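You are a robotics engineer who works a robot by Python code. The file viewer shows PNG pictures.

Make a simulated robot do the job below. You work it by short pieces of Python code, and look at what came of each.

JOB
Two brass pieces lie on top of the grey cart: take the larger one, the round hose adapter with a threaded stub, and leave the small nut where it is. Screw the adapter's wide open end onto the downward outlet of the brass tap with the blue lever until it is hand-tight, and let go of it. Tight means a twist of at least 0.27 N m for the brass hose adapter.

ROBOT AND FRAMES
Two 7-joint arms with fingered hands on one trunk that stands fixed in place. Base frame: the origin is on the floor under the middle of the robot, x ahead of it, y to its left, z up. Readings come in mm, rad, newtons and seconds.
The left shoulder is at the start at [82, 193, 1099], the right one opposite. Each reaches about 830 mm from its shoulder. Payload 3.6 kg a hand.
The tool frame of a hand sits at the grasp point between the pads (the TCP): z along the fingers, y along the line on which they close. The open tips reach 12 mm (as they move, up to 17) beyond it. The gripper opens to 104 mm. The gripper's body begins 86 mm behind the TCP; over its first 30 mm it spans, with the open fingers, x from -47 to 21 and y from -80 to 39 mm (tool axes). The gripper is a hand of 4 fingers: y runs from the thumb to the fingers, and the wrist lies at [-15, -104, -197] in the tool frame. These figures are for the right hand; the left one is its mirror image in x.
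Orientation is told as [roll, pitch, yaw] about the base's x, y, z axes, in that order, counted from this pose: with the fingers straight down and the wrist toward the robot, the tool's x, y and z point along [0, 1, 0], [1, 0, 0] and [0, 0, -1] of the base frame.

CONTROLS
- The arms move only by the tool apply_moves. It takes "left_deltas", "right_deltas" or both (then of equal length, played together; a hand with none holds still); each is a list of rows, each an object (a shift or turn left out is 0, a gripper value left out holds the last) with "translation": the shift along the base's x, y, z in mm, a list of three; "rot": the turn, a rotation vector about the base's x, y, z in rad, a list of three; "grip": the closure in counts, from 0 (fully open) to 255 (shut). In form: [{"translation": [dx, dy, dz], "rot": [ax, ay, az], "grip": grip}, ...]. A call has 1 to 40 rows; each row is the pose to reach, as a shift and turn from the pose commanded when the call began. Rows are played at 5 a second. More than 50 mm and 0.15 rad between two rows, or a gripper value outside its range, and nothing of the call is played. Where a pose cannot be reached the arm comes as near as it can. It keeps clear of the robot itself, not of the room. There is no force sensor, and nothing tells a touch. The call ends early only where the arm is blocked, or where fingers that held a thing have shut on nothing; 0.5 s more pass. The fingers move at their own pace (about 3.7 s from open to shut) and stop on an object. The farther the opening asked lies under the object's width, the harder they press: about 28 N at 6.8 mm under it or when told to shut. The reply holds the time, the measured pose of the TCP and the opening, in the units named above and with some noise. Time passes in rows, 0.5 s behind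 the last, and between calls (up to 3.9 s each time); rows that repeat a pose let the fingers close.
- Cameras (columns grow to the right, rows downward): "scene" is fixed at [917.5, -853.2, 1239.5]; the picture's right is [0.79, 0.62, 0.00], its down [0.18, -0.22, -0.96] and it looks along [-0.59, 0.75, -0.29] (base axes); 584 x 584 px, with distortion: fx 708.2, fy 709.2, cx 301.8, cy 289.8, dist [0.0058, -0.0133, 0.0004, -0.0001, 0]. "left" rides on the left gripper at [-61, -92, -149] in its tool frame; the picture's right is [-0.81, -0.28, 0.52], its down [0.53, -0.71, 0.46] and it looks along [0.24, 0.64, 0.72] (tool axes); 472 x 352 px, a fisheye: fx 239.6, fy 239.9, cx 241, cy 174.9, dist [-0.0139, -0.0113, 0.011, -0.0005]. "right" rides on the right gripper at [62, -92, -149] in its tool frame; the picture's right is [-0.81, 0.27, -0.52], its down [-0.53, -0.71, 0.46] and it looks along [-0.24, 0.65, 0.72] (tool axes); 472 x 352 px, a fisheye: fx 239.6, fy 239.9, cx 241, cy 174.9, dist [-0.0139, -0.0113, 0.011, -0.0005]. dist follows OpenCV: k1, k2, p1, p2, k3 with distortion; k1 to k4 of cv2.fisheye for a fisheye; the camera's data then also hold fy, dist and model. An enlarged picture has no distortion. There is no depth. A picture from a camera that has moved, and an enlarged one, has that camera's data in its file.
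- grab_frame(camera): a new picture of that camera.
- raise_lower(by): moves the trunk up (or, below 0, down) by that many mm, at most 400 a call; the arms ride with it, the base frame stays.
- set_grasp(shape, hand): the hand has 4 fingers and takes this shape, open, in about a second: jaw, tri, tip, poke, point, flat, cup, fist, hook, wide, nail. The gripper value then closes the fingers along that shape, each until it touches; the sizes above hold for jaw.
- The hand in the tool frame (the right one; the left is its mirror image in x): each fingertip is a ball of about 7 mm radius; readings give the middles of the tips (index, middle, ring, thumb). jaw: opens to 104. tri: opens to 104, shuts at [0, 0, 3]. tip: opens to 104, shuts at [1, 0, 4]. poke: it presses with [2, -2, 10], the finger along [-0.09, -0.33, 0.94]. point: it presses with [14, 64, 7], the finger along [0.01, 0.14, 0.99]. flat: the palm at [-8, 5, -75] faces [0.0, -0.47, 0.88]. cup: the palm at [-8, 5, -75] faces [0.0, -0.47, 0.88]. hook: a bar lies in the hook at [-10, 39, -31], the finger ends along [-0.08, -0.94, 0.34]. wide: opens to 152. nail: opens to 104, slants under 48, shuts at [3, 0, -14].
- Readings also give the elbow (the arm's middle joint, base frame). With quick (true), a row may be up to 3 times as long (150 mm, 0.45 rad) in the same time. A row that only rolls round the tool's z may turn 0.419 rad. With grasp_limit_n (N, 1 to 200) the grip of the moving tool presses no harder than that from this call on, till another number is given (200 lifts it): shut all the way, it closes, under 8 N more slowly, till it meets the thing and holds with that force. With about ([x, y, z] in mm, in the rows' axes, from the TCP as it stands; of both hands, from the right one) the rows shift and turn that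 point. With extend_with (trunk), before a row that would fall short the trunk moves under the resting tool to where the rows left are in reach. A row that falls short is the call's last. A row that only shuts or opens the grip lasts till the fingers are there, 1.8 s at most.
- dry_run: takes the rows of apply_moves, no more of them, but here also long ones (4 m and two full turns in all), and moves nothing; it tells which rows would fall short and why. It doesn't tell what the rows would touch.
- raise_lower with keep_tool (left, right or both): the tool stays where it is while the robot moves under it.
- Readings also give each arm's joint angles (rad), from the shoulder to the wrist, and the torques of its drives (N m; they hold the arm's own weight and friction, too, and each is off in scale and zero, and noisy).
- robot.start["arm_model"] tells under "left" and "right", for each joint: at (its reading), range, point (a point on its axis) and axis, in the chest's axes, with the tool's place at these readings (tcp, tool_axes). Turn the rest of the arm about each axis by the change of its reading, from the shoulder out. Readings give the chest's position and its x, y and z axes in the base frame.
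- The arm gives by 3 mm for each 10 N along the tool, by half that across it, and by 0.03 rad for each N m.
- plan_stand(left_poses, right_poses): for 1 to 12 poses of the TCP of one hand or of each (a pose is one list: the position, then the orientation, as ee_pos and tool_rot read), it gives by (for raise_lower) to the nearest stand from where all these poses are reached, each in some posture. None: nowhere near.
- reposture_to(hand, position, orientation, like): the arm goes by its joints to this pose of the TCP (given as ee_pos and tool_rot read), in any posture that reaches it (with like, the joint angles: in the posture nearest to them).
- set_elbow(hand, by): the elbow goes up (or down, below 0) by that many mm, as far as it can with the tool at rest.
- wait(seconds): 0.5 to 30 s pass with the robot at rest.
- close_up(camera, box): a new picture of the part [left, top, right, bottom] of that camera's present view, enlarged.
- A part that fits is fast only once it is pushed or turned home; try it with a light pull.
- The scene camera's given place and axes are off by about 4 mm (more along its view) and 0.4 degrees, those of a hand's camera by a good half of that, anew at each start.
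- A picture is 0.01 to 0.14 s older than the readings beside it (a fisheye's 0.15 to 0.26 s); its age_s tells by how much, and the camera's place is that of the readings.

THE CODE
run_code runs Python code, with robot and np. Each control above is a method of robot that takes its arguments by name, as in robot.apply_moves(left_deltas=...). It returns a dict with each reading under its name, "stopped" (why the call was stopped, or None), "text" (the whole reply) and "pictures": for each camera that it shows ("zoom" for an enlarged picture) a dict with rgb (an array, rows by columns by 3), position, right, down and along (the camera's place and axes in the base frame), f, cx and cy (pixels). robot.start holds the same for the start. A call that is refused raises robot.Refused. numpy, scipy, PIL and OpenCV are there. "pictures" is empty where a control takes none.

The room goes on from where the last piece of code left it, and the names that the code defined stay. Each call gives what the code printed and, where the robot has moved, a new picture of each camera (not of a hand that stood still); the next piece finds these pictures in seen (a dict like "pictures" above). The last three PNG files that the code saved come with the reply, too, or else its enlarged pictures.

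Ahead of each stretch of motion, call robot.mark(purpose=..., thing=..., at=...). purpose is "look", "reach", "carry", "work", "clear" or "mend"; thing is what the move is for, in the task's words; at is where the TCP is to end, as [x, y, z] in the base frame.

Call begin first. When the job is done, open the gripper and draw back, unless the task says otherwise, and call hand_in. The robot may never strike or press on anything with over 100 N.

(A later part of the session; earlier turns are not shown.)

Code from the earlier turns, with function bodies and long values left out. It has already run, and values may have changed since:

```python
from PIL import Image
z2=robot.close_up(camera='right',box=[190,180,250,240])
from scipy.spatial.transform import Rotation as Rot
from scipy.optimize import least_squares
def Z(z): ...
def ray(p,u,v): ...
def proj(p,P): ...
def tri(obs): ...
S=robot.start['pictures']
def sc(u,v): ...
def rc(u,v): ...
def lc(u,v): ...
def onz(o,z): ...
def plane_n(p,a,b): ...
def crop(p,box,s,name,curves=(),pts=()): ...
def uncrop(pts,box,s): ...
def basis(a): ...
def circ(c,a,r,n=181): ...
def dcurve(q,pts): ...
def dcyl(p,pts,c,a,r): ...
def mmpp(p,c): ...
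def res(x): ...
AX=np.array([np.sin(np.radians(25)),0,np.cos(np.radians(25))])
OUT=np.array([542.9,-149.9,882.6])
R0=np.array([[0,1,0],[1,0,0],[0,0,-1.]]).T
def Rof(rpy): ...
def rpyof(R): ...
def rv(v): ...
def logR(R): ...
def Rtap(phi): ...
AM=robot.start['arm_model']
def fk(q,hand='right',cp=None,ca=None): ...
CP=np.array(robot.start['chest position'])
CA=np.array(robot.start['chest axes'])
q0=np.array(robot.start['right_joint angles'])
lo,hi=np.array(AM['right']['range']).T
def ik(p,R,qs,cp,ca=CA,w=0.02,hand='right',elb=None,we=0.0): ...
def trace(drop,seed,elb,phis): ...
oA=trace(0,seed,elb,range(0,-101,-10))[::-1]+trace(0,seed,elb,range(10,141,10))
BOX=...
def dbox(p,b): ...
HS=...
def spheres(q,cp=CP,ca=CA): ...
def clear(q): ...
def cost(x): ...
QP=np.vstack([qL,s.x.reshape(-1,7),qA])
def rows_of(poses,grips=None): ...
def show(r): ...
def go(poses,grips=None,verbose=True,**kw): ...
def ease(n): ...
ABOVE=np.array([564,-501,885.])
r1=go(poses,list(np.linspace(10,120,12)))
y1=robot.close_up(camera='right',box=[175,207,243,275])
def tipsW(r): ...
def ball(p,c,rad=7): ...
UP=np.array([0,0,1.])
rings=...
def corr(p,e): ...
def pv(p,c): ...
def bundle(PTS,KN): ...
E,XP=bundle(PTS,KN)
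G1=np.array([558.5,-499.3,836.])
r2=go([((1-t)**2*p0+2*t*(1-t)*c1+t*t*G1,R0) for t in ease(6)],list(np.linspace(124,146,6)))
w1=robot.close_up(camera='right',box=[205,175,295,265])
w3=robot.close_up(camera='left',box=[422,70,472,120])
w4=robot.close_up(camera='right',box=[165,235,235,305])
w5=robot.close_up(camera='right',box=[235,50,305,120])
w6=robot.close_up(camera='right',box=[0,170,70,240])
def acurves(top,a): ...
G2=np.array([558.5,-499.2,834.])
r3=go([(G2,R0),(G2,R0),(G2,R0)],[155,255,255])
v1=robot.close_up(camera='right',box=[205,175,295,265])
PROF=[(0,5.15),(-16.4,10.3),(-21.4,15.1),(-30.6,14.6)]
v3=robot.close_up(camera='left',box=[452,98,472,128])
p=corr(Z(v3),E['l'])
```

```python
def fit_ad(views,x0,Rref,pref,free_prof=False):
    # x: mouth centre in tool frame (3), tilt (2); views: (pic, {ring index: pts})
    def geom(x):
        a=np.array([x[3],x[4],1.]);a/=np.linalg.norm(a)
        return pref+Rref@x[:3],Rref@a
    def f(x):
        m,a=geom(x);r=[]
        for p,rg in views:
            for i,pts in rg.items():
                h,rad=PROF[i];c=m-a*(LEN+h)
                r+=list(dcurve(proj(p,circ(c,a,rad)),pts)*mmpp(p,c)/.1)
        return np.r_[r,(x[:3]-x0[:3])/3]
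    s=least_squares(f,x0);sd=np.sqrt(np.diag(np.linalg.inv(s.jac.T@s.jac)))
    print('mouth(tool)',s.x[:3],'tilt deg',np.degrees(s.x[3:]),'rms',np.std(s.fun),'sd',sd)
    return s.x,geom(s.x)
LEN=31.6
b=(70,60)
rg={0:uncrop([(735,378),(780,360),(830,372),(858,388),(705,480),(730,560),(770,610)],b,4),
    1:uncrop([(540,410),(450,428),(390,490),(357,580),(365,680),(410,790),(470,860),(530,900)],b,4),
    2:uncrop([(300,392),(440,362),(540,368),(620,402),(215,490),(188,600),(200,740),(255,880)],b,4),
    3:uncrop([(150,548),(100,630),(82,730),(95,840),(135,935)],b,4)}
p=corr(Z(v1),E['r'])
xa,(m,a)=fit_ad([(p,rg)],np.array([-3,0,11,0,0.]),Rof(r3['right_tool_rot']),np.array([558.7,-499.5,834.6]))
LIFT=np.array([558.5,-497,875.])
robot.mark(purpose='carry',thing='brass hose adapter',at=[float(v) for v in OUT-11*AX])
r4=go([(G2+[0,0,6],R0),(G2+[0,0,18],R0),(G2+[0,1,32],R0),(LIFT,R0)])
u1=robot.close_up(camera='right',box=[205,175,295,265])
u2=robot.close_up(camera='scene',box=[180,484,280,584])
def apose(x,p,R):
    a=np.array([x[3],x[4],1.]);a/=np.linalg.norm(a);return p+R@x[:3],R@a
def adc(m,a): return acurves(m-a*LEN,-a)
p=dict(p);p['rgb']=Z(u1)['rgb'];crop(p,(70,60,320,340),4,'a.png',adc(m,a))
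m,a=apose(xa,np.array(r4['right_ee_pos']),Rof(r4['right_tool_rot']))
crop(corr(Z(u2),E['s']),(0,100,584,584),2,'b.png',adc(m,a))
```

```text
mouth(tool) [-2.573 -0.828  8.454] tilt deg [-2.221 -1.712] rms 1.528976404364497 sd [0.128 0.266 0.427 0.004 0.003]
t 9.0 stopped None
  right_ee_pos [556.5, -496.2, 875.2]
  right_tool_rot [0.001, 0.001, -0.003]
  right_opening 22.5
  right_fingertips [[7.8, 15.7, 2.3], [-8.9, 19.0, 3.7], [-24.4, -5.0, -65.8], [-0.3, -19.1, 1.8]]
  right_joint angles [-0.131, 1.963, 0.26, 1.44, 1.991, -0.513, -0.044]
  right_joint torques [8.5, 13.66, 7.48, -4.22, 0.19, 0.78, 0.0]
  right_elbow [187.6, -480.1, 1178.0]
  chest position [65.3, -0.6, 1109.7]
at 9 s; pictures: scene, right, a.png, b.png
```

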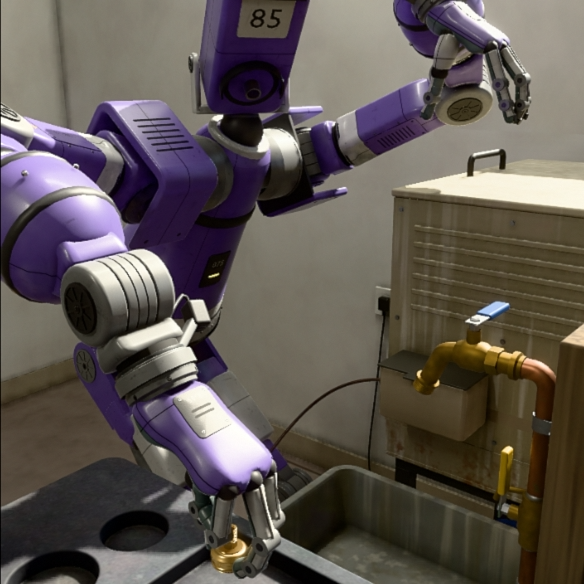

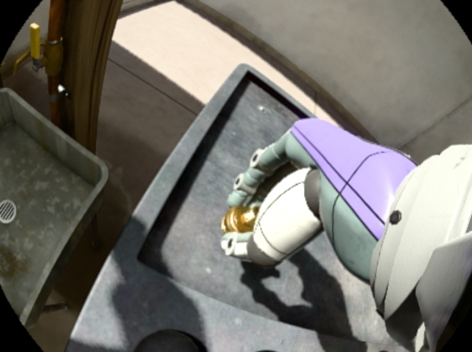

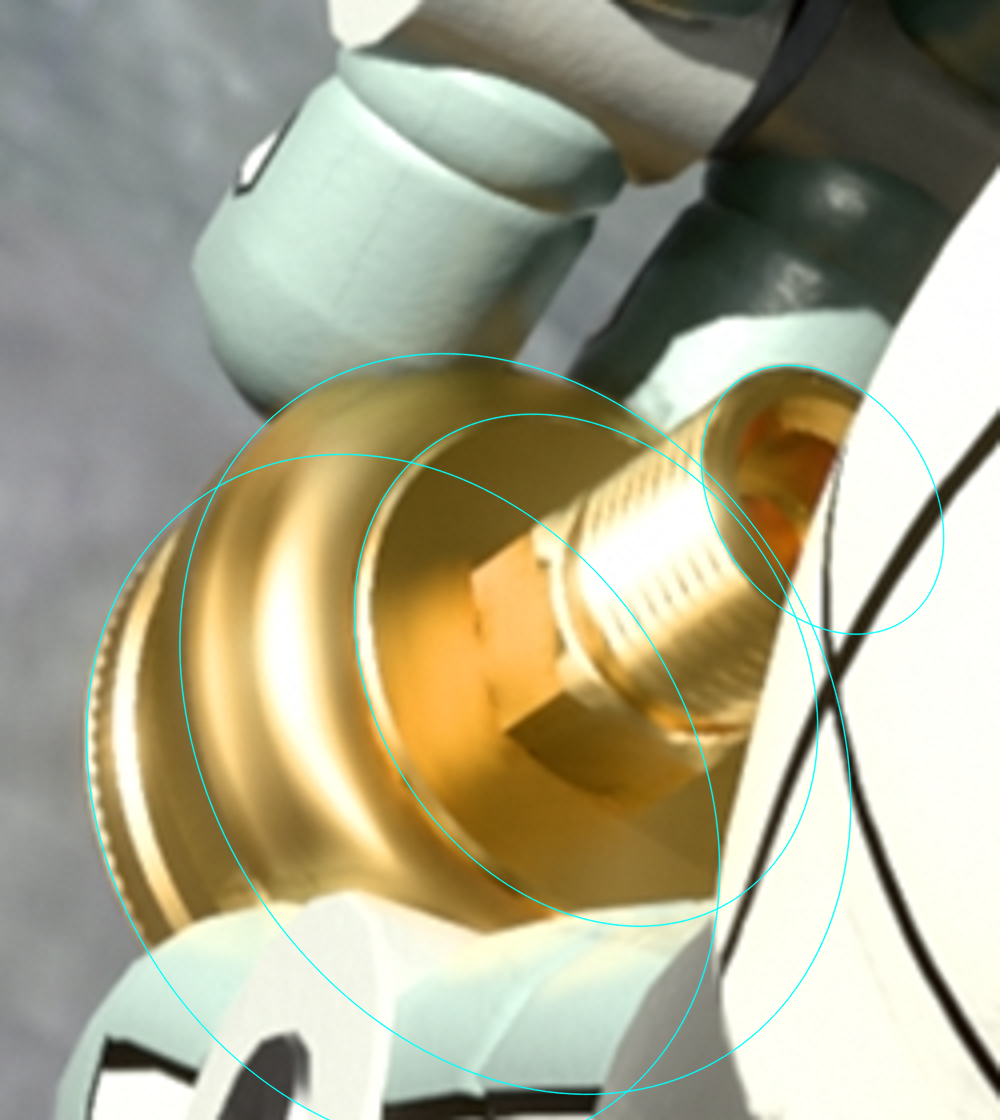

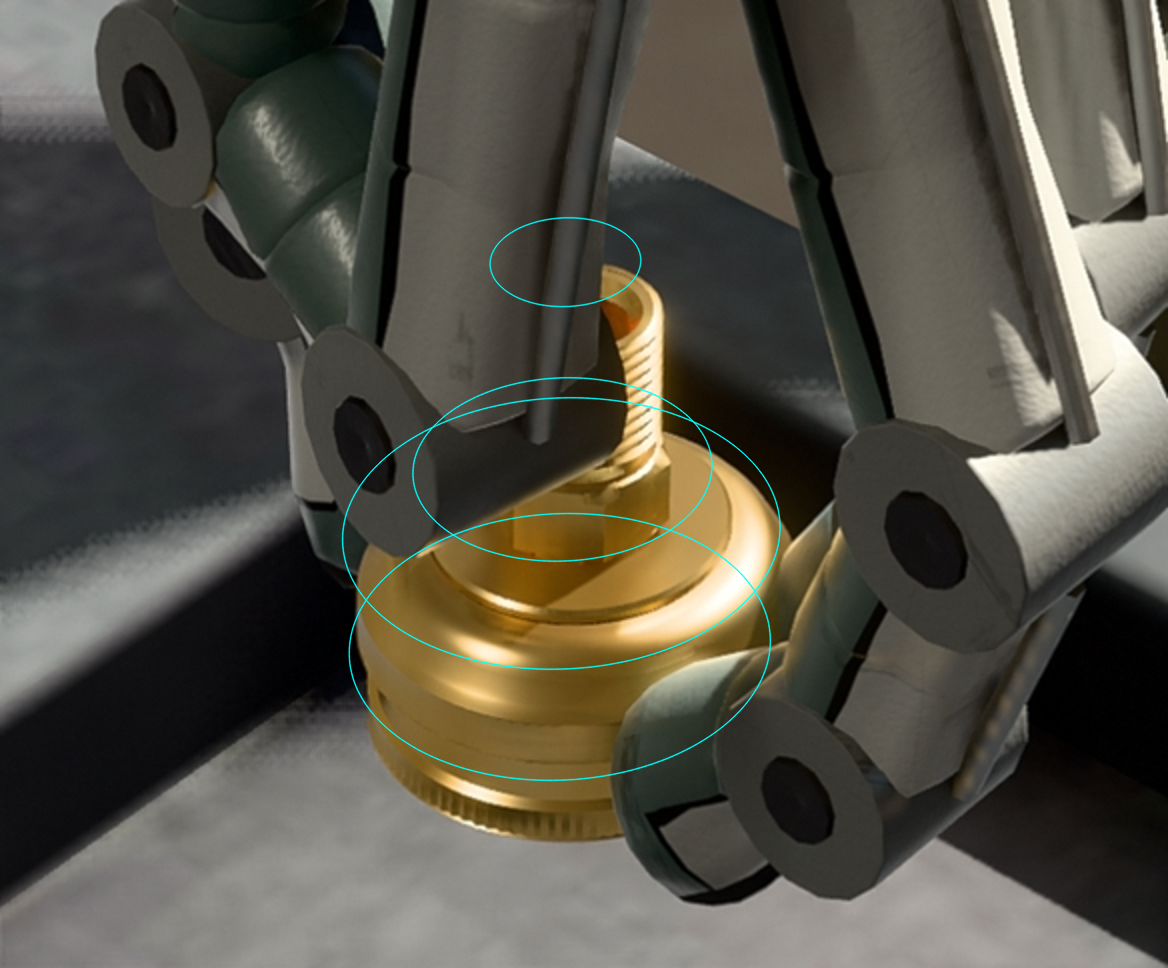

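```python
def camtcp(p):
    B=np.stack([p['right'],p['down'],p['along']],1);R=B@MB.T;u_,_,vt_=np.linalg.svd(R);R=u_@vt_
    return p['position']-R@MP,R
Bs=[];Ps=[]
for p,r in ((S['right'],robot.start),(Z(y1),r1),(Z(w1),r2),(Z(v1),r3),(Z(u1),r4)):
    R=Rof(r['right_tool_rot']);Bs.append(R.T@np.stack([p['right'],p['down'],p['along']],1));Ps.append(R.T@(p['position']-np.array(r['right_ee_pos'])))
    print(Ps[-1],fk(np.array(r['right_joint angles']),'right',np.array(r['chest position']),np.array(r['chest axes']))[0],r['right_ee_pos'])
MB=np.mean(Bs,0);MP=np.array([62.3,-91.6,-149.0]);print(MB)
for p in (S['right'],Z(y1),Z(w1),Z(v1),Z(u1)): t,R=camtcp(p);print(t,rpyof(R))
b=(70,60)
V_u1={0:uncrop([(738,385),(783,367),(832,378),(860,394),(708,486),(733,566),(770,613)],b,4),
    1:uncrop([(540,417),(452,434),(393,496),(360,586),(368,687),(413,797),(473,867),(535,908)],b,4),
    2:uncrop([(300,398),(440,366),(540,372),(620,406),(217,494),(190,604),(203,746),(258,886)],b,4),
    3:uncrop([(150,550),(101,634),(84,734),(97,845),(140,942)],b,4)}
b=(0,100)
V_u2={0:uncrop([(605,265),(640,277),(662,310)],b,2),
 1:uncrop([(432,550),(470,590),(530,610),(600,612),(670,595),(715,560),(731,510),(715,470),(680,442)],b,2),
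 2:uncrop([(356,600),(360,630),(400,680),(480,717),(560,727),(615,722)],b,2),
 3:uncrop([(372,745),(400,790),(460,825),(540,841),(610,838)],b,2)}
V_y1={0:uncrop(rings['top'],(120,100),4),1:uncrop(rings['disc'],(120,100),4),2:uncrop(rings['shoulder']+rings['band'],(120,100),4),3:uncrop(rings['bottom'],(120,100),4)}
tu,Ru=camtcp(Z(u1))
def f(x):
    prof=[(0,x[5]),(x[6],x[7]),(x[8],x[9]),(x[10],x[11])];L=-x[10];r=[]
    m,a=apose(x,tu,Ru)
    for p,V,mm,aa in ((corr(Z(u1),E['r']),V_u1,m,a),(corr(Z(u2),E['s']),V_u2,m+x[12:15],a),(corr(Z(y1),E['r']),V_y1,x[15:18],-UP)):
        for i,pts in V.items():
            c=mm-aa*(L+prof[i][0]);r+=list(dcurve(proj(p,circ(c,aa,prof[i][1])),pts)*mmpp(p,c)/.15)
    return np.r_[r,x[12:15]/1.2,(x[17]-822.5)/1.5]
s=least_squares(f,np.r_[xa,5.15,-16.4,10.3,-21.4,15.1,-31,14.6,0,0,0,559.6,-499.4,822.5])
print(s.x,np.degrees(s.x[3:5]),np.std(s.fun));x=s.x
xa=x[:5].copy();PROF=[(0,x[5]),(x[6],x[7]),(x[8],x[9]),(x[10],x[11])];LEN=-x[10]
m,a=apose(xa,tu,Ru)
crop(corr(Z(u1),E['r']),(70,60,320,340),3,'a.png',adc(m,a));crop(corr(Z(u2),E['s']),(150,200,430,560),3,'b.png',adc(m+x[12:15],a))
```

```text
[  62.574  -91.837 -148.846] [ 384.388 -437.113 1101.611] [384.5, -436.5, 1101.0]
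[  62.775  -92.141 -148.455] [ 563.384 -503.012  885.663] [564.1, -502.1, 886.5]
[  63.076  -91.639 -149.372] [ 558.655 -500.047  836.307] [558.6, -500.2, 835.9]
[  61.987  -90.496 -147.948] [ 558.271 -499.181  835.194] [557.8, -499.1, 835.7]
[  62.374  -91.936 -149.246] [ 557.08  -497.22   874.599] [556.5, -496.2, 875.2]
[[-0.81  -0.533 -0.244]
 [ 0.275 -0.712  0.646]
 [-0.518  0.456  0.724]]
[ 384.508 -436.511 1101.116] [-0.    -0.001 -0.004]
[ 563.5   -501.242  885.756] [ 0.001 -0.    -0.002]
[ 558.497 -499.332  836.192] [-0.001  0.002 -0.002]
[ 558.978 -499.581  834.762] [ 0.     0.    -0.005]
[ 555.97  -496.149  875.338] [ 0.001  0.002 -0.003]
[  -3.956    0.87    11.303   -0.031   -0.026    5.348  -16.672   10.544  -21.879   15.316  -31.459   14.909    1.196    0.649    0.535  560.842 -500.067
  820.493] [-1.766 -1.507] 0.8569524148276023
at 9 s; pictures: a.png, b.png
```

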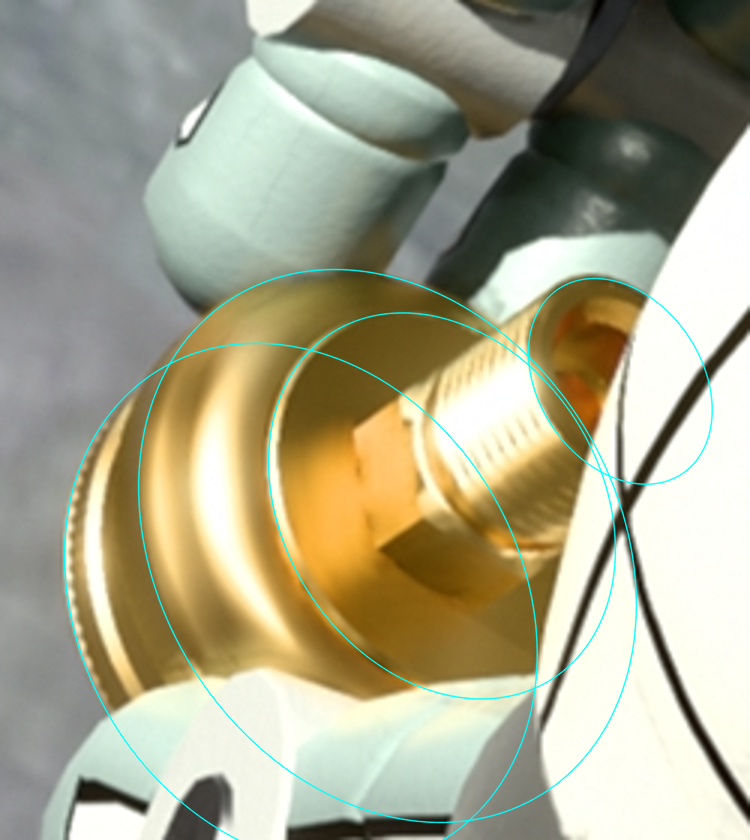

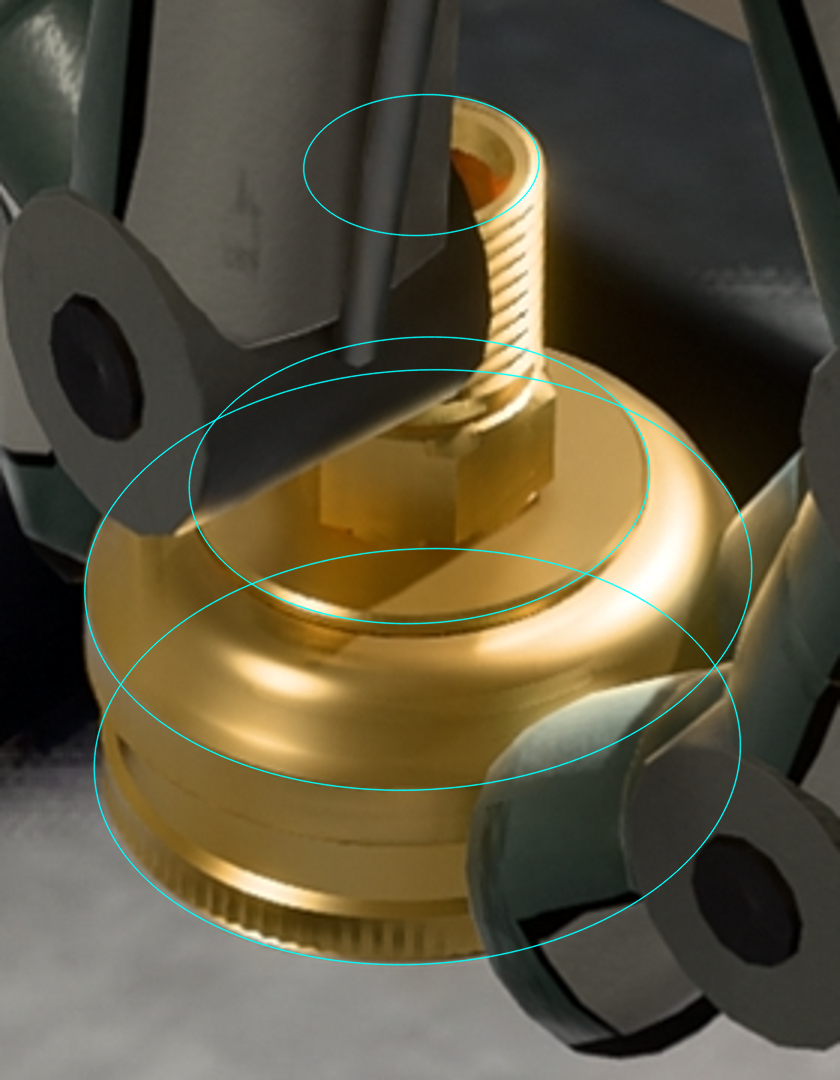

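```python
from scipy.interpolate import CubicSpline
from scipy.spatial.transform import RotationSpline
OUT=np.array([540.0,-149.6,885.3])
xa=np.array([-3.7,0.5,10.8,-0.031,-0.026])
def toolpose(phi,depth,x=None,out=None):
    x=xa if x is None else x;out=OUT if out is None else out
    a=np.array([x[3],x[4],1.]);a/=np.linalg.norm(a);w=np.cross(a,[0,0,1.])
    R=Rtap(phi)@rv(w);return out+AX*depth-R@x[:3],R
PHI0=-75
pe,Re=toolpose(PHI0,-14)
qL=np.array(r4['right_joint angles']);qL,*_=ik(LIFT,R0,qL,CP)
qA,e1,e2,P=ik(pe,Re,[o[1] for o in oA if o[0]==-70][0],CP);print(qA,e1,P[3:6])
# smooth Cartesian path through the earlier optimised orientations
key=[fk(q,'right',CP,CA)[:2] for q in QP];Rk=[R0]+[k[1] for k in key[1:-1]]+[Re]
sk=np.r_[0,np.cumsum([np.linalg.norm(logR(Rk[i+1]@Rk[i].T)) for i in range(12)])];sk/=sk[-1]
idx=[0,3,6,9,12];RS=RotationSpline(sk[idx],Rot.from_matrix(np.array(Rk)[idx]))
from math import comb
ctrl=np.array([LIFT,[550,-470,975],[505,-390,950],[465,-340,880],[485,-215,805],pe])
def bez(ctrl,t):
    n=len(ctrl)-1;return sum(comb(n,i)*t**i*(1-t)**(n-i)*c for i,c in enumerate(ctrl))
def trap(n,k=3):
    v=np.minimum(1,np.minimum(np.arange(1,n+1),np.arange(n,0,-1))/(k+1));return np.cumsum(v)/v.sum()
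ts=trap(31);carry=[(bez(ctrl,t),RS(t).as_matrix()) for t in ts]
q=qL.copy();prev=(LIFT,R0)
for (p,R) in carry:
    q,e1,e2,P=ik(p,R,q,CP,w=.02,elb=np.array([170,-330,850]),we=.00004)
    print(p.round(),round(np.linalg.norm(p-prev[0])),round(np.linalg.norm(logR(R@prev[1].T)),3),q.round(2),round(e1,1),P[3].round(),clear(q),(R@xa[:3]+p-OUT)@np.stack(basis(AX),1));prev=(p,R)
d=robot.dry_run(right_deltas=rows_of(carry+[toolpose(f,3) for f in (-75,-50,-25,0,25,50,75,95,110)]));print(d['text'])
```

```text
[ 1.015  0.079 -0.93   0.935 -1.801 -1.856 -1.831] 5.901108048598095e-05 [[ 232.24  -194.53   824.052]
 [ 297.975 -155.231  765.012]
 [ 437.181  -38.585  691.838]]
[ 558. -496.  879.] 5 0.034 [-0.13  1.95  0.29  1.45  1.91 -0.54 -0.01] 0.0 [ 184. -480. 1176.] ('cart', 19) [  23.919 -350.157   -7.188]
[ 557. -493.  888.] 9 0.068 [-0.11  1.94  0.32  1.49  1.79 -0.58  0.04] 0.0 [ 180. -481. 1177.] ('cart', 28) [  19.58  -348.017    0.05 ]
[ 555. -488.  898.] 12 0.102 [-0.07  1.93  0.34  1.55  1.64 -0.64  0.09] 0.0 [ 176. -482. 1178.] ('cart', 39) [  13.32  -344.216    9.535]
[ 552. -481.  910.] 14 0.136 [-0.05  1.92  0.39  1.63  1.47 -0.72  0.13] 0.0 [ 171. -483. 1178.] ('cart', 51) [   5.45  -338.155   19.769]
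[ 548. -473.  919.] 13 0.136 [-0.05  1.9   0.44  1.72  1.32 -0.8   0.15] 0.0 [ 168. -485. 1175.] ('cart', 61) [  -1.852 -331.087   27.453]
[ 544. -464.  926.] 12 0.137 [-0.06  1.88  0.49  1.8   1.19 -0.88  0.15] 0.0 [ 167. -486. 1171.] ('cart', 68) [  -8.559 -323.124   32.805]
[ 539. -455.  931.] 11 0.137 [-0.09  1.87  0.54  1.89  1.07 -0.96  0.14] 0.0 [ 167. -487. 1167.] ('cart', 73) [ -14.642 -314.355   36.039]
[ 534. -445.  933.] 11 0.139 [-0.13  1.86  0.59  1.97  0.96 -1.03  0.13] 0.0 [ 168. -488. 1163.] ('cart', 76) [ -20.074 -304.843   37.363]
[ 529. -435.  934.] 12 0.14 [-0.18  1.85  0.63  2.05  0.84 -1.09  0.11] 0.0 [ 170. -488. 1159.] ('cart', 77) [ -24.83  -294.631   36.979]
[ 524. -424.  933.] 12 0.141 [-0.24  1.86  0.67  2.13  0.73 -1.16  0.09] 0.0 [ 174. -488. 1155.] ('cart', 75) [ -28.906 -283.757   35.074]
[ 519. -412.  930.] 13 0.141 [-0.31  1.87  0.69  2.2   0.61 -1.22  0.07] 0.0 [ 180. -486. 1151.] ('cart', 72) [ -32.313 -272.259   31.821]
[ 514. -400.  926.] 13 0.139 [-0.4   1.89  0.72  2.26  0.5  -1.29  0.05] 0.0 [ 190. -484. 1147.] ('cart', 70) [ -35.064 -260.177   27.399]
[ 509. -388.  921.] 14 0.137 [-0.49  1.93  0.74  2.31  0.39 -1.37  0.02] 0.0 [ 203. -479. 1142.] ('cart', 68) [ -37.171 -247.553   21.992]
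[ 504. -375.  915.] 15 0.134 [-0.6   1.98  0.77  2.34  0.28 -1.47  0.  ] 0.0 [ 222. -471. 1136.] ('cart', 68) [ -38.645 -234.428   15.792]
[ 501. -362.  908.] 15 0.132 [-0.71  2.05  0.8   2.35  0.2  -1.59 -0.03] 0.0 [ 244. -460. 1126.] ('cart', 69) [ -39.501 -220.843    9.006]
[ 497. -349.  901.] 16 0.132 [-0.83  2.14  0.83  2.33  0.13 -1.72 -0.07] 0.0 [ 269. -445. 1112.] ('cart', 72) [ -39.746 -206.824    1.848]
[ 494. -335.  893.] 16 0.133 [-0.94  2.23  0.86  2.3   0.08 -1.86 -0.13] 0.0 [ 292. -426. 1092.] ('tap', 68) [ -39.369 -192.378   -5.46 ]
[ 492. -320.  885.] 16 0.134 [-1.05  2.32  0.9   2.23  0.03 -1.98 -0.2 ] 0.0 [ 311. -405. 1070.] ('tap', 60) [ -38.368 -177.515  -12.695]
[ 491. -306.  877.] 17 0.135 [-0.9   2.56  0.63  2.17  0.25 -2.   -0.01] 6.5 [ 352. -352. 1103.] ('tap', 55) [ -36.75  -162.253  -19.635]
[ 490. -291.  870.] 17 0.136 [-0.96  2.56  0.68  2.12  0.21 -2.   -0.15] 19.2 [ 353. -351. 1086.] ('tap', 52) [ -34.538 -146.627  -26.054]
[ 490. -275.  863.] 17 0.136 [-1.04  2.56  0.74  2.05  0.14 -2.   -0.3 ] 32.3 [ 352. -350. 1065.] ('tap', 51) [ -31.767 -130.694  -31.72 ]
[ 491. -260.  857.] 17 0.136 [-1.14  2.56  0.81  1.96  0.03 -2.   -0.48] 44.7 [ 348. -348. 1041.] ('tap', 53) [ -28.493 -114.532  -36.398]
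[ 493. -244.  852.] 17 0.135 [-1.14  2.56  0.79  1.96 -0.01 -2.   -0.6 ] 53.0 [ 348. -349. 1040.] ('tap', 53) [-24.797 -98.241 -39.842]
[ 496. -228.  848.] 16 0.135 [-1.14  2.56  0.78  1.96 -0.06 -2.   -0.73] 62.8 [ 348. -349. 1040.] ('tap', 52) [-20.793 -81.938 -41.794]
[ 500. -213.  846.] 16 0.135 [-1.14  2.56  0.76  1.95 -0.13 -2.   -0.88] 72.4 [ 347. -349. 1040.] ('tap', 50) [-16.608 -65.766 -41.993]
[ 504. -197.  846.] 16 0.135 [-1.14  2.56  0.75  1.94 -0.21 -2.   -1.04] 80.8 [ 347. -349. 1040.] ('tap', 45) [-12.393 -49.896 -40.176]
[ 510. -183.  848.] 16 0.135 [-1.14  2.56  0.73  1.92 -0.31 -2.   -1.22] 87.2 [ 347. -350. 1039.] ('tap', 35) [ -8.314 -34.531 -36.073]
[ 516. -169.  852.] 16 0.135 [-1.14  2.56  0.71  1.89 -0.43 -2.   -1.42] 90.7 [ 347. -350. 1039.] ('tap', 22) [ -4.56  -19.911 -29.41 ]
[ 521. -159.  857.] 12 0.101 [-1.14  2.56  0.7   1.86 -0.53 -2.   -1.58] 91.2 [ 347. -350. 1039.] ('tap', 12) [ -2.082  -9.601 -22.564]
[ 525. -153.  862.] 8 0.068 [-1.14  2.56  0.7   1.84 -0.6  -2.   -1.69] 90.6 [ 346. -350. 1039.] ('tap', 5) [ -0.644  -3.113 -17.053]
[ 526. -150.  864.] 4 0.034 [-1.14  2.56  0.7   1.83 -0.63 -2.   -1.74] 89.9 [ 346. -350. 1039.] ('tap', 0) [ -0.   0. -14.]
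right hand would fall short: row 19, 20, 21, 22, 23, 24, 25, 26, 27, 28, 29, 30, 31, 32, 33, 34, 35, 36, 37, 38, 39, 40 (row 19: joint 2, 6 at its end (1 is at the shoulder); short by 6.0 mm and 0.052 rad; another posture of the arm reaches the last pose; with extend_with the robot looks for a place from which the rows are in reach)
right fingertips at the last pose, as now bent (base frame): [[542.0, -131.0, 878.0], [527.0, -134.0, 886.0], [491.0, -165.0, 828.0], [547.0, -167.0, 877.0]]
at 9 s; pictures: scene
```

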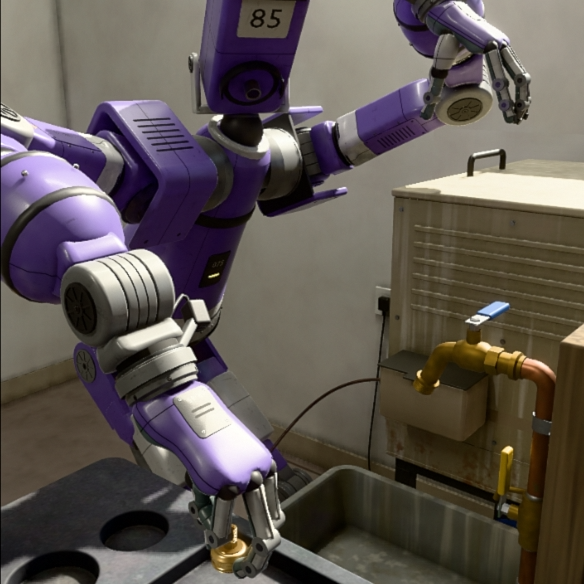

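```python
qc=np.array(r4['right_joint angles'])
d=robot.dry_run(right_deltas=rows_of([fk(q,'right',CP,CA)[:2] for q in QP[1:]]+[toolpose(f,3) for f in (-75,-50,-25,0,25,50,75,95,110)]));print(d['text'])
for nm,qt in (('QP8',QP[8]),('QP10',QP[10]),('QP11',QP[11]),('QP12',QP[12])):
    print(nm)
    for t in np.linspace(0,1,11):
        q=qc+(qt-qc)*t;c,r,T,RT,P=spheres(q);print('  ',T.round(),RT[:,2].round(2),P[3].round(),P[5].round(),clear(q))
```

```text
right hand would fall short: row 8, 9, 10, 11, 12, 13, 14, 15, 16, 17, 18, 19, 20, 21 (row 8: joint 2, 6 at its end (1 is at the shoulder); short by 4.0 mm and 0.035 rad; another posture of the arm reaches the last pose; with extend_with the robot looks for a place from which the rows are in reach)
right fingertips at the last pose, as now bent (base frame): [[542.0, -131.0, 878.0], [527.0, -134.0, 886.0], [491.0, -165.0, 828.0], [547.0, -167.0, 877.0]]
QP8
   [ 557. -497.  875.] [ 0.  0. -1.] [ 185. -479. 1177.] [ 452. -513. 1072.] ('cart', 15)
   [ 489. -537.  825.] [-0.14 -0.21 -0.97] [ 155. -493. 1154.] [ 418. -525. 1037.] ('cart', -34)
   [ 432. -563.  781.] [-0.22 -0.41 -0.88] [ 130. -502. 1125.] [ 389. -523.  997.] ('cart', -82)
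   [ 391. -575.  745.] [-0.24 -0.6  -0.77] [ 110. -505. 1091.] [ 367. -507.  957.] ('cart', -121)
   [ 371. -574.  718.] [-0.17 -0.75 -0.64] [  97. -503. 1055.] [ 352. -478.  919.] ('cart', -146)
   [ 373. -559.  703.] [-0.03 -0.86 -0.5 ] [  91. -496. 1017.] [ 343. -437.  888.] ('cart', -123)
   [ 393. -529.  702.] [ 0.14 -0.93 -0.35] [  91. -483.  979.] [ 340. -387.  866.] ('cart', -127)
   [ 424. -486.  719.] [ 0.31 -0.93 -0.19] [  99. -464.  943.] [ 340. -330.  855.] ('cart', -95)
   [ 456. -432.  755.] [ 0.45 -0.89  0.  ] [ 113. -442.  911.] [ 339. -270.  856.] ('cart', -41)
   [ 478. -373.  811.] [ 0.51 -0.84  0.2 ] [ 132. -415.  883.] [ 336. -210.  868.] ('cart', 19)
   [ 481. -316.  878.] [ 0.48 -0.79  0.38] [ 156. -384.  862.] [ 328. -153.  891.] ('cart', 65)
QP10
   [ 557. -497.  875.] [ 0.  0. -1.] [ 185. -479. 1177.] [ 452. -513. 1072.] ('cart', 15)
   [ 479. -574.  819.] [-0.15 -0.27 -0.95] [ 150. -495. 1147.] [ 410. -545. 1030.] ('cart', -40)
   [ 406. -628.  768.] [-0.27 -0.51 -0.81] [ 121. -504. 1109.] [ 373. -559.  978.] ('cart', -95)
   [ 350. -658.  724.] [-0.31 -0.71 -0.62] [  99. -504. 1066.] [ 345. -552.  921.] ('cart', -142)
   [ 320. -667.  690.] [-0.26 -0.87 -0.42] [  86. -497. 1020.] [ 327. -526.  864.] ('cart', -103)
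   [ 320. -652.  667.] [-0.11 -0.97 -0.22] [  82. -481.  974.] [ 321. -481.  811.] ('cart', -90)
   [ 349. -614.  659.] [ 0.1  -0.99 -0.02] [  86. -457.  930.] [ 324. -421.  768.] ('cart', -102)
   [ 396. -551.  671.] [ 0.31 -0.93  0.18] [ 100. -427.  891.] [ 334. -348.  740.] ('cart', -136)
   [ 446. -465.  707.] [ 0.46 -0.8   0.39] [ 119. -390.  858.] [ 346. -266.  728.] ('cart', -75)
   [ 480. -363.  768.] [ 0.5  -0.63  0.6 ] [ 144. -349.  834.] [ 356. -180.  733.] ('cart', 24)
   [ 484. -257.  847.] [ 0.39 -0.47  0.79] [ 172. -304.  820.] [361. -94. 755.] ('cbox', 70)
QP11
   [ 557. -497.  875.] [ 0.  0. -1.] [ 185. -479. 1177.] [ 452. -513. 1072.] ('cart', 15)
   [ 476. -592.  820.] [-0.16 -0.3  -0.94] [ 147. -497. 1144.] [ 407. -557. 1030.] ('cart', -39)
   [ 395. -660.  768.] [-0.29 -0.55 -0.78] [ 117. -505. 1102.] [ 366. -579.  974.] ('cart', -95)
   [ 329. -698.  722.] [-0.36 -0.75 -0.56] [  94. -503. 1054.] [ 335. -577.  910.] ('cart', -124)
   [ 292. -709.  686.] [-0.31 -0.9  -0.32] [  82. -492. 1004.] [ 316. -553.  844.] ('cart', -79)
   [ 291. -694.  661.] [-0.16 -0.98 -0.08] [  81. -471.  954.] [ 311. -507.  782.] ('cart', -81)
   [ 324. -651.  650.] [ 0.07 -0.99  0.12] [  90. -442.  908.] [ 318. -443.  730.] ('cart', -88)
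   [ 382. -579.  660.] [ 0.31 -0.89  0.32] [ 107. -405.  869.] [ 333. -363.  694.] ('cart', -118)
   [ 445. -475.  696.] [ 0.48 -0.7   0.52] [ 131. -362.  839.] [ 354. -272.  677.] ('cart', -92)
   [ 490. -349.  758.] [ 0.52 -0.46  0.72] [ 160. -313.  820.] [ 372. -176.  680.] ('basin', 0)
   [ 496. -215.  840.] [ 0.39 -0.22  0.9 ] [ 190. -262.  813.] [385. -79. 701.] ('basin', 22)
QP12
   [ 557. -497.  875.] [ 0.  0. -1.] [ 185. -479. 1177.] [ 452. -513. 1072.] ('cart', 15)
   [ 474. -611.  823.] [-0.15 -0.32 -0.93] [ 144. -498. 1139.] [ 403. -569. 1031.] ('cart', -36)
   [ 384. -690.  769.] [-0.31 -0.57 -0.76] [ 111. -505. 1092.] [ 357. -599.  972.] ('cart', -94)
   [ 308. -733.  719.] [-0.41 -0.76 -0.51] [  90. -501. 1038.] [ 323. -602.  900.] ('cart', -104)
   [ 263. -741.  677.] [-0.38 -0.89 -0.24] [  81. -484.  982.] [ 305. -577.  824.] ('cart', -75)
   [ 262. -720.  649.] [-0.21 -0.98  0.01] [  85. -456.  929.] [ 304. -527.  752.] ('cart', -74)
   [ 305. -669.  636.] [ 0.05 -0.97  0.22] [ 102. -418.  882.] [ 319. -454.  694.] ('cart', -89)
   [ 379. -584.  647.] [ 0.33 -0.86  0.4 ] [ 127. -372.  846.] [ 345. -363.  655.] ('cart', -111)
   [ 460. -463.  686.] [ 0.54 -0.62  0.57] [ 159. -319.  823.] [ 375. -262.  639.] ('cart', -85)
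   [ 519. -312.  757.] [ 0.58 -0.31  0.75] [ 193. -262.  814.] [ 404. -154.  648.] ('basin', -32)
   [ 527. -150.  848.] [0.42 0.   0.91] [ 225. -202.  820.] [424. -47. 679.] ('basin', -1)
at 9 s; pictures: scene
```

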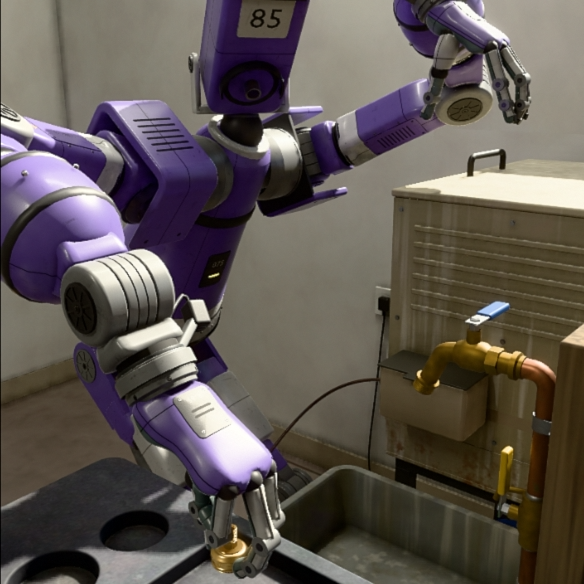

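```python
mm_=AM['right'];_P=np.array(mm_['point']);_A=np.array(mm_['axis']);_A/=np.linalg.norm(_A,axis=1)[:,None];_AT=np.array(mm_['at'])
_K=[np.array([[0,-a[2],a[1]],[a[2],0,-a[0]],[-a[1],a[0],0]]) for a in _A];_K2=[k@k for k in _K];_C=CA.T
u_,_,vt_=np.linalg.svd(np.array(mm_['tool_axes']).T);_TA=u_@vt_;_TC=np.array(mm_['tcp']);I3=np.eye(3)
def ffk(q):
    R=_C.copy();t=CP.copy();P=np.empty((7,3));A=np.empty((7,3))
    for i in range(7):
        P[i]=R@_P[i]+t;A[i]=R@_A[i];d=q[i]-_AT[i]
        R=R@(I3+np.sin(d)*_K[i]+(1-np.cos(d))*_K2[i]);t=P[i]-R@_P[i]
    return R@_TC+t,R@_TA,P,A
def jac(q):
    T,R,P,A=ffk(q);return np.vstack([np.cross(A,T-P).T/1000,A.T]),T,R,P
def step_to(q,p,R,it=4):
    for _ in range(it):
        J,T,RT,P=jac(q);D=R@RT.T;e=np.r_[(p-T)/1000,.5*np.array([D[2,1]-D[1,2],D[0,2]-D[2,0],D[1,0]-D[0,1]])]
        dq=J.T@np.linalg.solve(J@J.T+1e-5*np.eye(6),e)
        bad=((q+dq>hi)|(q+dq<lo))
        if bad.any():
            d0=np.where(bad,np.clip(q+dq,lo,hi)-q,0);J2=J*(~bad);dq=d0+J2.T@np.linalg.solve(J2@J2.T+1e-4*np.eye(6),e-J@d0)
        q=np.clip(q+dq,lo,hi)
    return q,np.linalg.norm(e[:3])*1000+np.linalg.norm(e[3:])*100
q=q0.copy();p0=np.array(robot.start['right_ee_pos']);c1=np.array([555,-498,1000.])
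for t in ease(60): q,e=step_to(q,(1-t)**2*p0+2*t*(1-t)*c1+t*t*ABOVE,R0)
print(q,r1['right_joint angles'])
q=np.array(r1['right_joint angles'])
for t in ease(20): q,e=step_to(q,ABOVE+(G1-ABOVE)*t,R0)
print(q,r2['right_joint angles'])
q=np.array(r3['right_joint angles'])
for t in ease(20): q,e=step_to(q,G2+(LIFT-G2)*t,R0)
print(q,r4['right_joint angles'])
import time;t0=time.time();d=robot.dry_run(right_deltas=rows_of(carry));print(time.time()-t0,d.keys())
```

```text
[-0.154  1.975  0.303  1.398  2.025 -0.546 -0.082] [-0.157, 1.963, 0.318, 1.395, 2.012, -0.557, -0.08]
[-0.292  1.964  0.326  1.405  2.012 -0.426 -0.077] [-0.295, 1.958, 0.335, 1.403, 2.005, -0.431, -0.073]
[-0.15   1.955  0.292  1.435  1.97  -0.526 -0.037] [-0.131, 1.963, 0.26, 1.44, 1.991, -0.513, -0.044]
1.2504627704620361 dict_keys(['stopped', 'text', 'right hand would fall short', 'right fingertips at the last pose, as now bent (base frame)', 'pictures'])
at 9 s; pictures: scene
```

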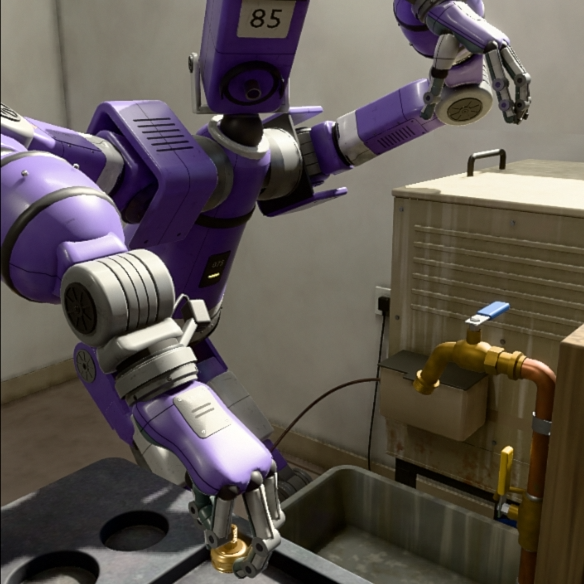

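```python
BOX2=dict(BOX);del BOX2['basin'];BOX2.update(rim1=([300,-335,0],[325,35,618]),rim2=([300,-335,0],[670,-310,618]),rim3=([300,10,0],[670,35,618]),cart=([295,-1070,0],[865,-415,840]))
BL=np.array([b[0] for b in BOX2.values()],float);BH=np.array([b[1] for b in BOX2.values()],float);BN=list(BOX2)
HS[-1,3]=55;RAD=np.r_[HS[:,3],75,60,62]
def cl_all(T,RT,P):
    c=np.vstack([T+HS[:,:3]@RT.T,P[3],P[4],(P[4]+P[5])/2])[:,None];d=np.maximum(BL-c,c-BH)
    return np.linalg.norm(np.maximum(d,0),axis=-1)+np.minimum(d.max(-1),0)-RAD[:,None]
def flog(D):
    v=.5*np.array([D[2,1]-D[1,2],D[0,2]-D[2,0],D[1,0]-D[0,1]]);s=np.linalg.norm(v)+1e-12
    return v/s*np.arctan2(s,(np.trace(D)-1)/2)
from functools import lru_cache
@lru_cache(4000)
def node(qt):
    T,RT,P,A=ffk(np.array(qt));return T,RT,cl_all(T,RT,P),P
@lru_cache(4000)
def nullp(qt):
    J=jac(np.array(qt))[0];n=np.linalg.svd(J)[2][-1];return np.outer(n,n)
N=16
def cost(x):
    Q=np.vstack([qc,x.reshape(-1,7)]);r=[];Ts=[];Rs=[]
    for i,q in enumerate(Q):
        T,RT,cl,P=node(tuple(q));Ts.append(T);Rs.append(RT)
        m=np.full(len(BN),min(65,15+25*i,30+15*(N-i)),float);m[BN.index('tap')]=min(60,25*(N-i))
        r.append(np.maximum(0,m-cl).max(0)/30);r.append([max(0,P[3][1]+260-max(0,P[3][0]-130))/50])
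    Ts=np.array(Ts);W=np.array([flog(Rs[i+1]@Rs[i].T) for i in range(N)]);D=np.diff(Q,axis=0)
    nl=[nullp(tuple((Q[i]+Q[i+1])/2))@D[i] for i in range(N)]
    return np.r_[np.concatenate(r),D.ravel()*.8,np.diff(Ts,axis=0).ravel()/110,W.ravel()*1.4,np.diff(Ts,2,axis=0).ravel()/50,np.diff(W,axis=0).ravel()*2,
        3*np.maximum(0,Q[1:,5]+.45),np.ravel(nl)*20,(Ts[-1]-pe)/2,flog(Rs[-1]@Re.T)*50]
init=np.array([[np.interp(t,np.linspace(0,1,13),QP[:,j]) for j in range(7)] for t in np.linspace(0,1,N+1)])
init+=np.outer(np.clip(1-np.linspace(0,1,N+1)*2,0,1),qc-QP[0])
t0=time.time()
s=least_squares(cost,init[1:].ravel(),bounds=(np.tile(lo+.12,N),np.tile(hi-.12,N)),max_nfev=120)
Q2=np.vstack([qc,s.x.reshape(-1,7)]);print(time.time()-t0,s.cost);tot=0;prev=R0
for q in Q2:
    T,RT,cl,P=node(tuple(q));tot+=np.linalg.norm(flog(RT@prev.T));prev=RT
    print(q.round(2),T.round(),'z',RT[:,2].round(2),'el',P[3].round(),'wr',P[5].round(),BN[cl.min(0).argmin()],cl.min().round())
print(tot)
```

```text
1.8131811618804932 2.6825243120915685
[-0.13  1.96  0.26  1.44  1.99 -0.51 -0.04] [ 557. -497.  875.] z [ 0.  0. -1.] el [ 185. -479. 1177.] wr [ 452. -513. 1072.] cart 10.0
[ 0.06  1.83  0.25  1.56  1.88 -0.55 -0.29] [ 551. -486.  903.] z [ 0.12 -0.1  -0.99] el [ 149. -493. 1161.] wr [ 430. -507. 1090.] cart 39.0
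[ 0.29  1.72  0.16  1.7   1.66 -0.61 -0.39] [ 545. -473.  925.] z [ 0.24 -0.23 -0.94] el [ 123. -501. 1139.] wr [ 410. -487. 1103.] cart 61.0
[ 0.48  1.63  0.07  1.85  1.36 -0.71 -0.41] [ 540. -458.  934.] z [ 0.34 -0.39 -0.86] el [ 113. -505. 1116.] wr [ 397. -453. 1106.] cart 71.0
[ 0.55  1.57  0.02  2.    1.06 -0.81 -0.41] [ 536. -442.  937.] z [ 0.42 -0.55 -0.72] el [ 111. -505. 1098.] wr [ 385. -412. 1099.] cart 74.0
[ 0.6   1.51 -0.07  2.15  0.76 -0.91 -0.42] [ 532. -425.  934.] z [ 0.51 -0.66 -0.55] el [ 112. -505. 1078.] wr [ 369. -372. 1078.] cart 73.0
[ 0.61  1.42 -0.15  2.27  0.44 -1.01 -0.47] [ 526. -409.  929.] z [ 0.59 -0.73 -0.34] el [ 113. -501. 1050.] wr [ 350. -336. 1047.] cart 69.0
[ 0.6   1.32 -0.26  2.34  0.11 -1.1  -0.56] [ 519. -392.  922.] z [ 0.65 -0.75 -0.13] el [ 112. -494. 1016.] wr [ 332. -305. 1009.] cart 65.0
[ 0.59  1.21 -0.39  2.36 -0.22 -1.17 -0.68] [ 511. -375.  913.] z [ 0.67 -0.73  0.09] el [ 111. -481.  979.] wr [ 317. -278.  967.] cart 64.0
[ 0.59  1.08 -0.54  2.33 -0.53 -1.23 -0.81] [ 503. -357.  903.] z [ 0.66 -0.7   0.28] el [ 110. -462.  941.] wr [ 308. -251.  924.] cart 65.0
[ 0.61  0.96 -0.67  2.24 -0.81 -1.3  -0.94] [ 497. -338.  893.] z [ 0.62 -0.64  0.46] el [ 113. -438.  905.] wr [ 306. -223.  881.] cart 64.0
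[ 0.66  0.81 -0.77  2.1  -1.04 -1.39 -1.08] [ 494. -318.  883.] z [ 0.55 -0.58  0.61] el [ 123. -406.  873.] wr [ 315. -192.  839.] cart 64.0
[ 0.72  0.67 -0.85  1.93 -1.23 -1.48 -1.22] [ 495. -296.  874.] z [ 0.47 -0.49  0.73] el [ 139. -371.  847.] wr [ 333. -161.  801.] cart 75.0
[ 0.79  0.54 -0.91  1.72 -1.39 -1.58 -1.37] [ 498. -270.  868.] z [ 0.41 -0.39  0.82] el [ 159. -334.  830.] wr [ 356. -131.  765.] tap 73.0
[ 0.86  0.4  -0.94  1.49 -1.53 -1.69 -1.52] [ 504. -239.  863.] z [ 0.38 -0.28  0.88] el [ 182. -294.  820.] wr [ 382. -102.  735.] tap 56.0
[ 0.94  0.26 -0.97  1.24 -1.64 -1.79 -1.67] [ 512. -200.  862.] z [ 0.37 -0.15  0.92] el [ 208. -250.  818.] wr [409. -73. 710.] tap 17.0
[ 1.04  0.1  -0.99  0.94 -1.74 -1.89 -1.84] [ 526. -150.  864.] z [ 0.4  -0.03  0.92] el [ 237. -199.  827.] wr [437. -39. 692.] tap -13.0
4.209454378066953
at 9 s; pictures: none, as the robot has not moved
```

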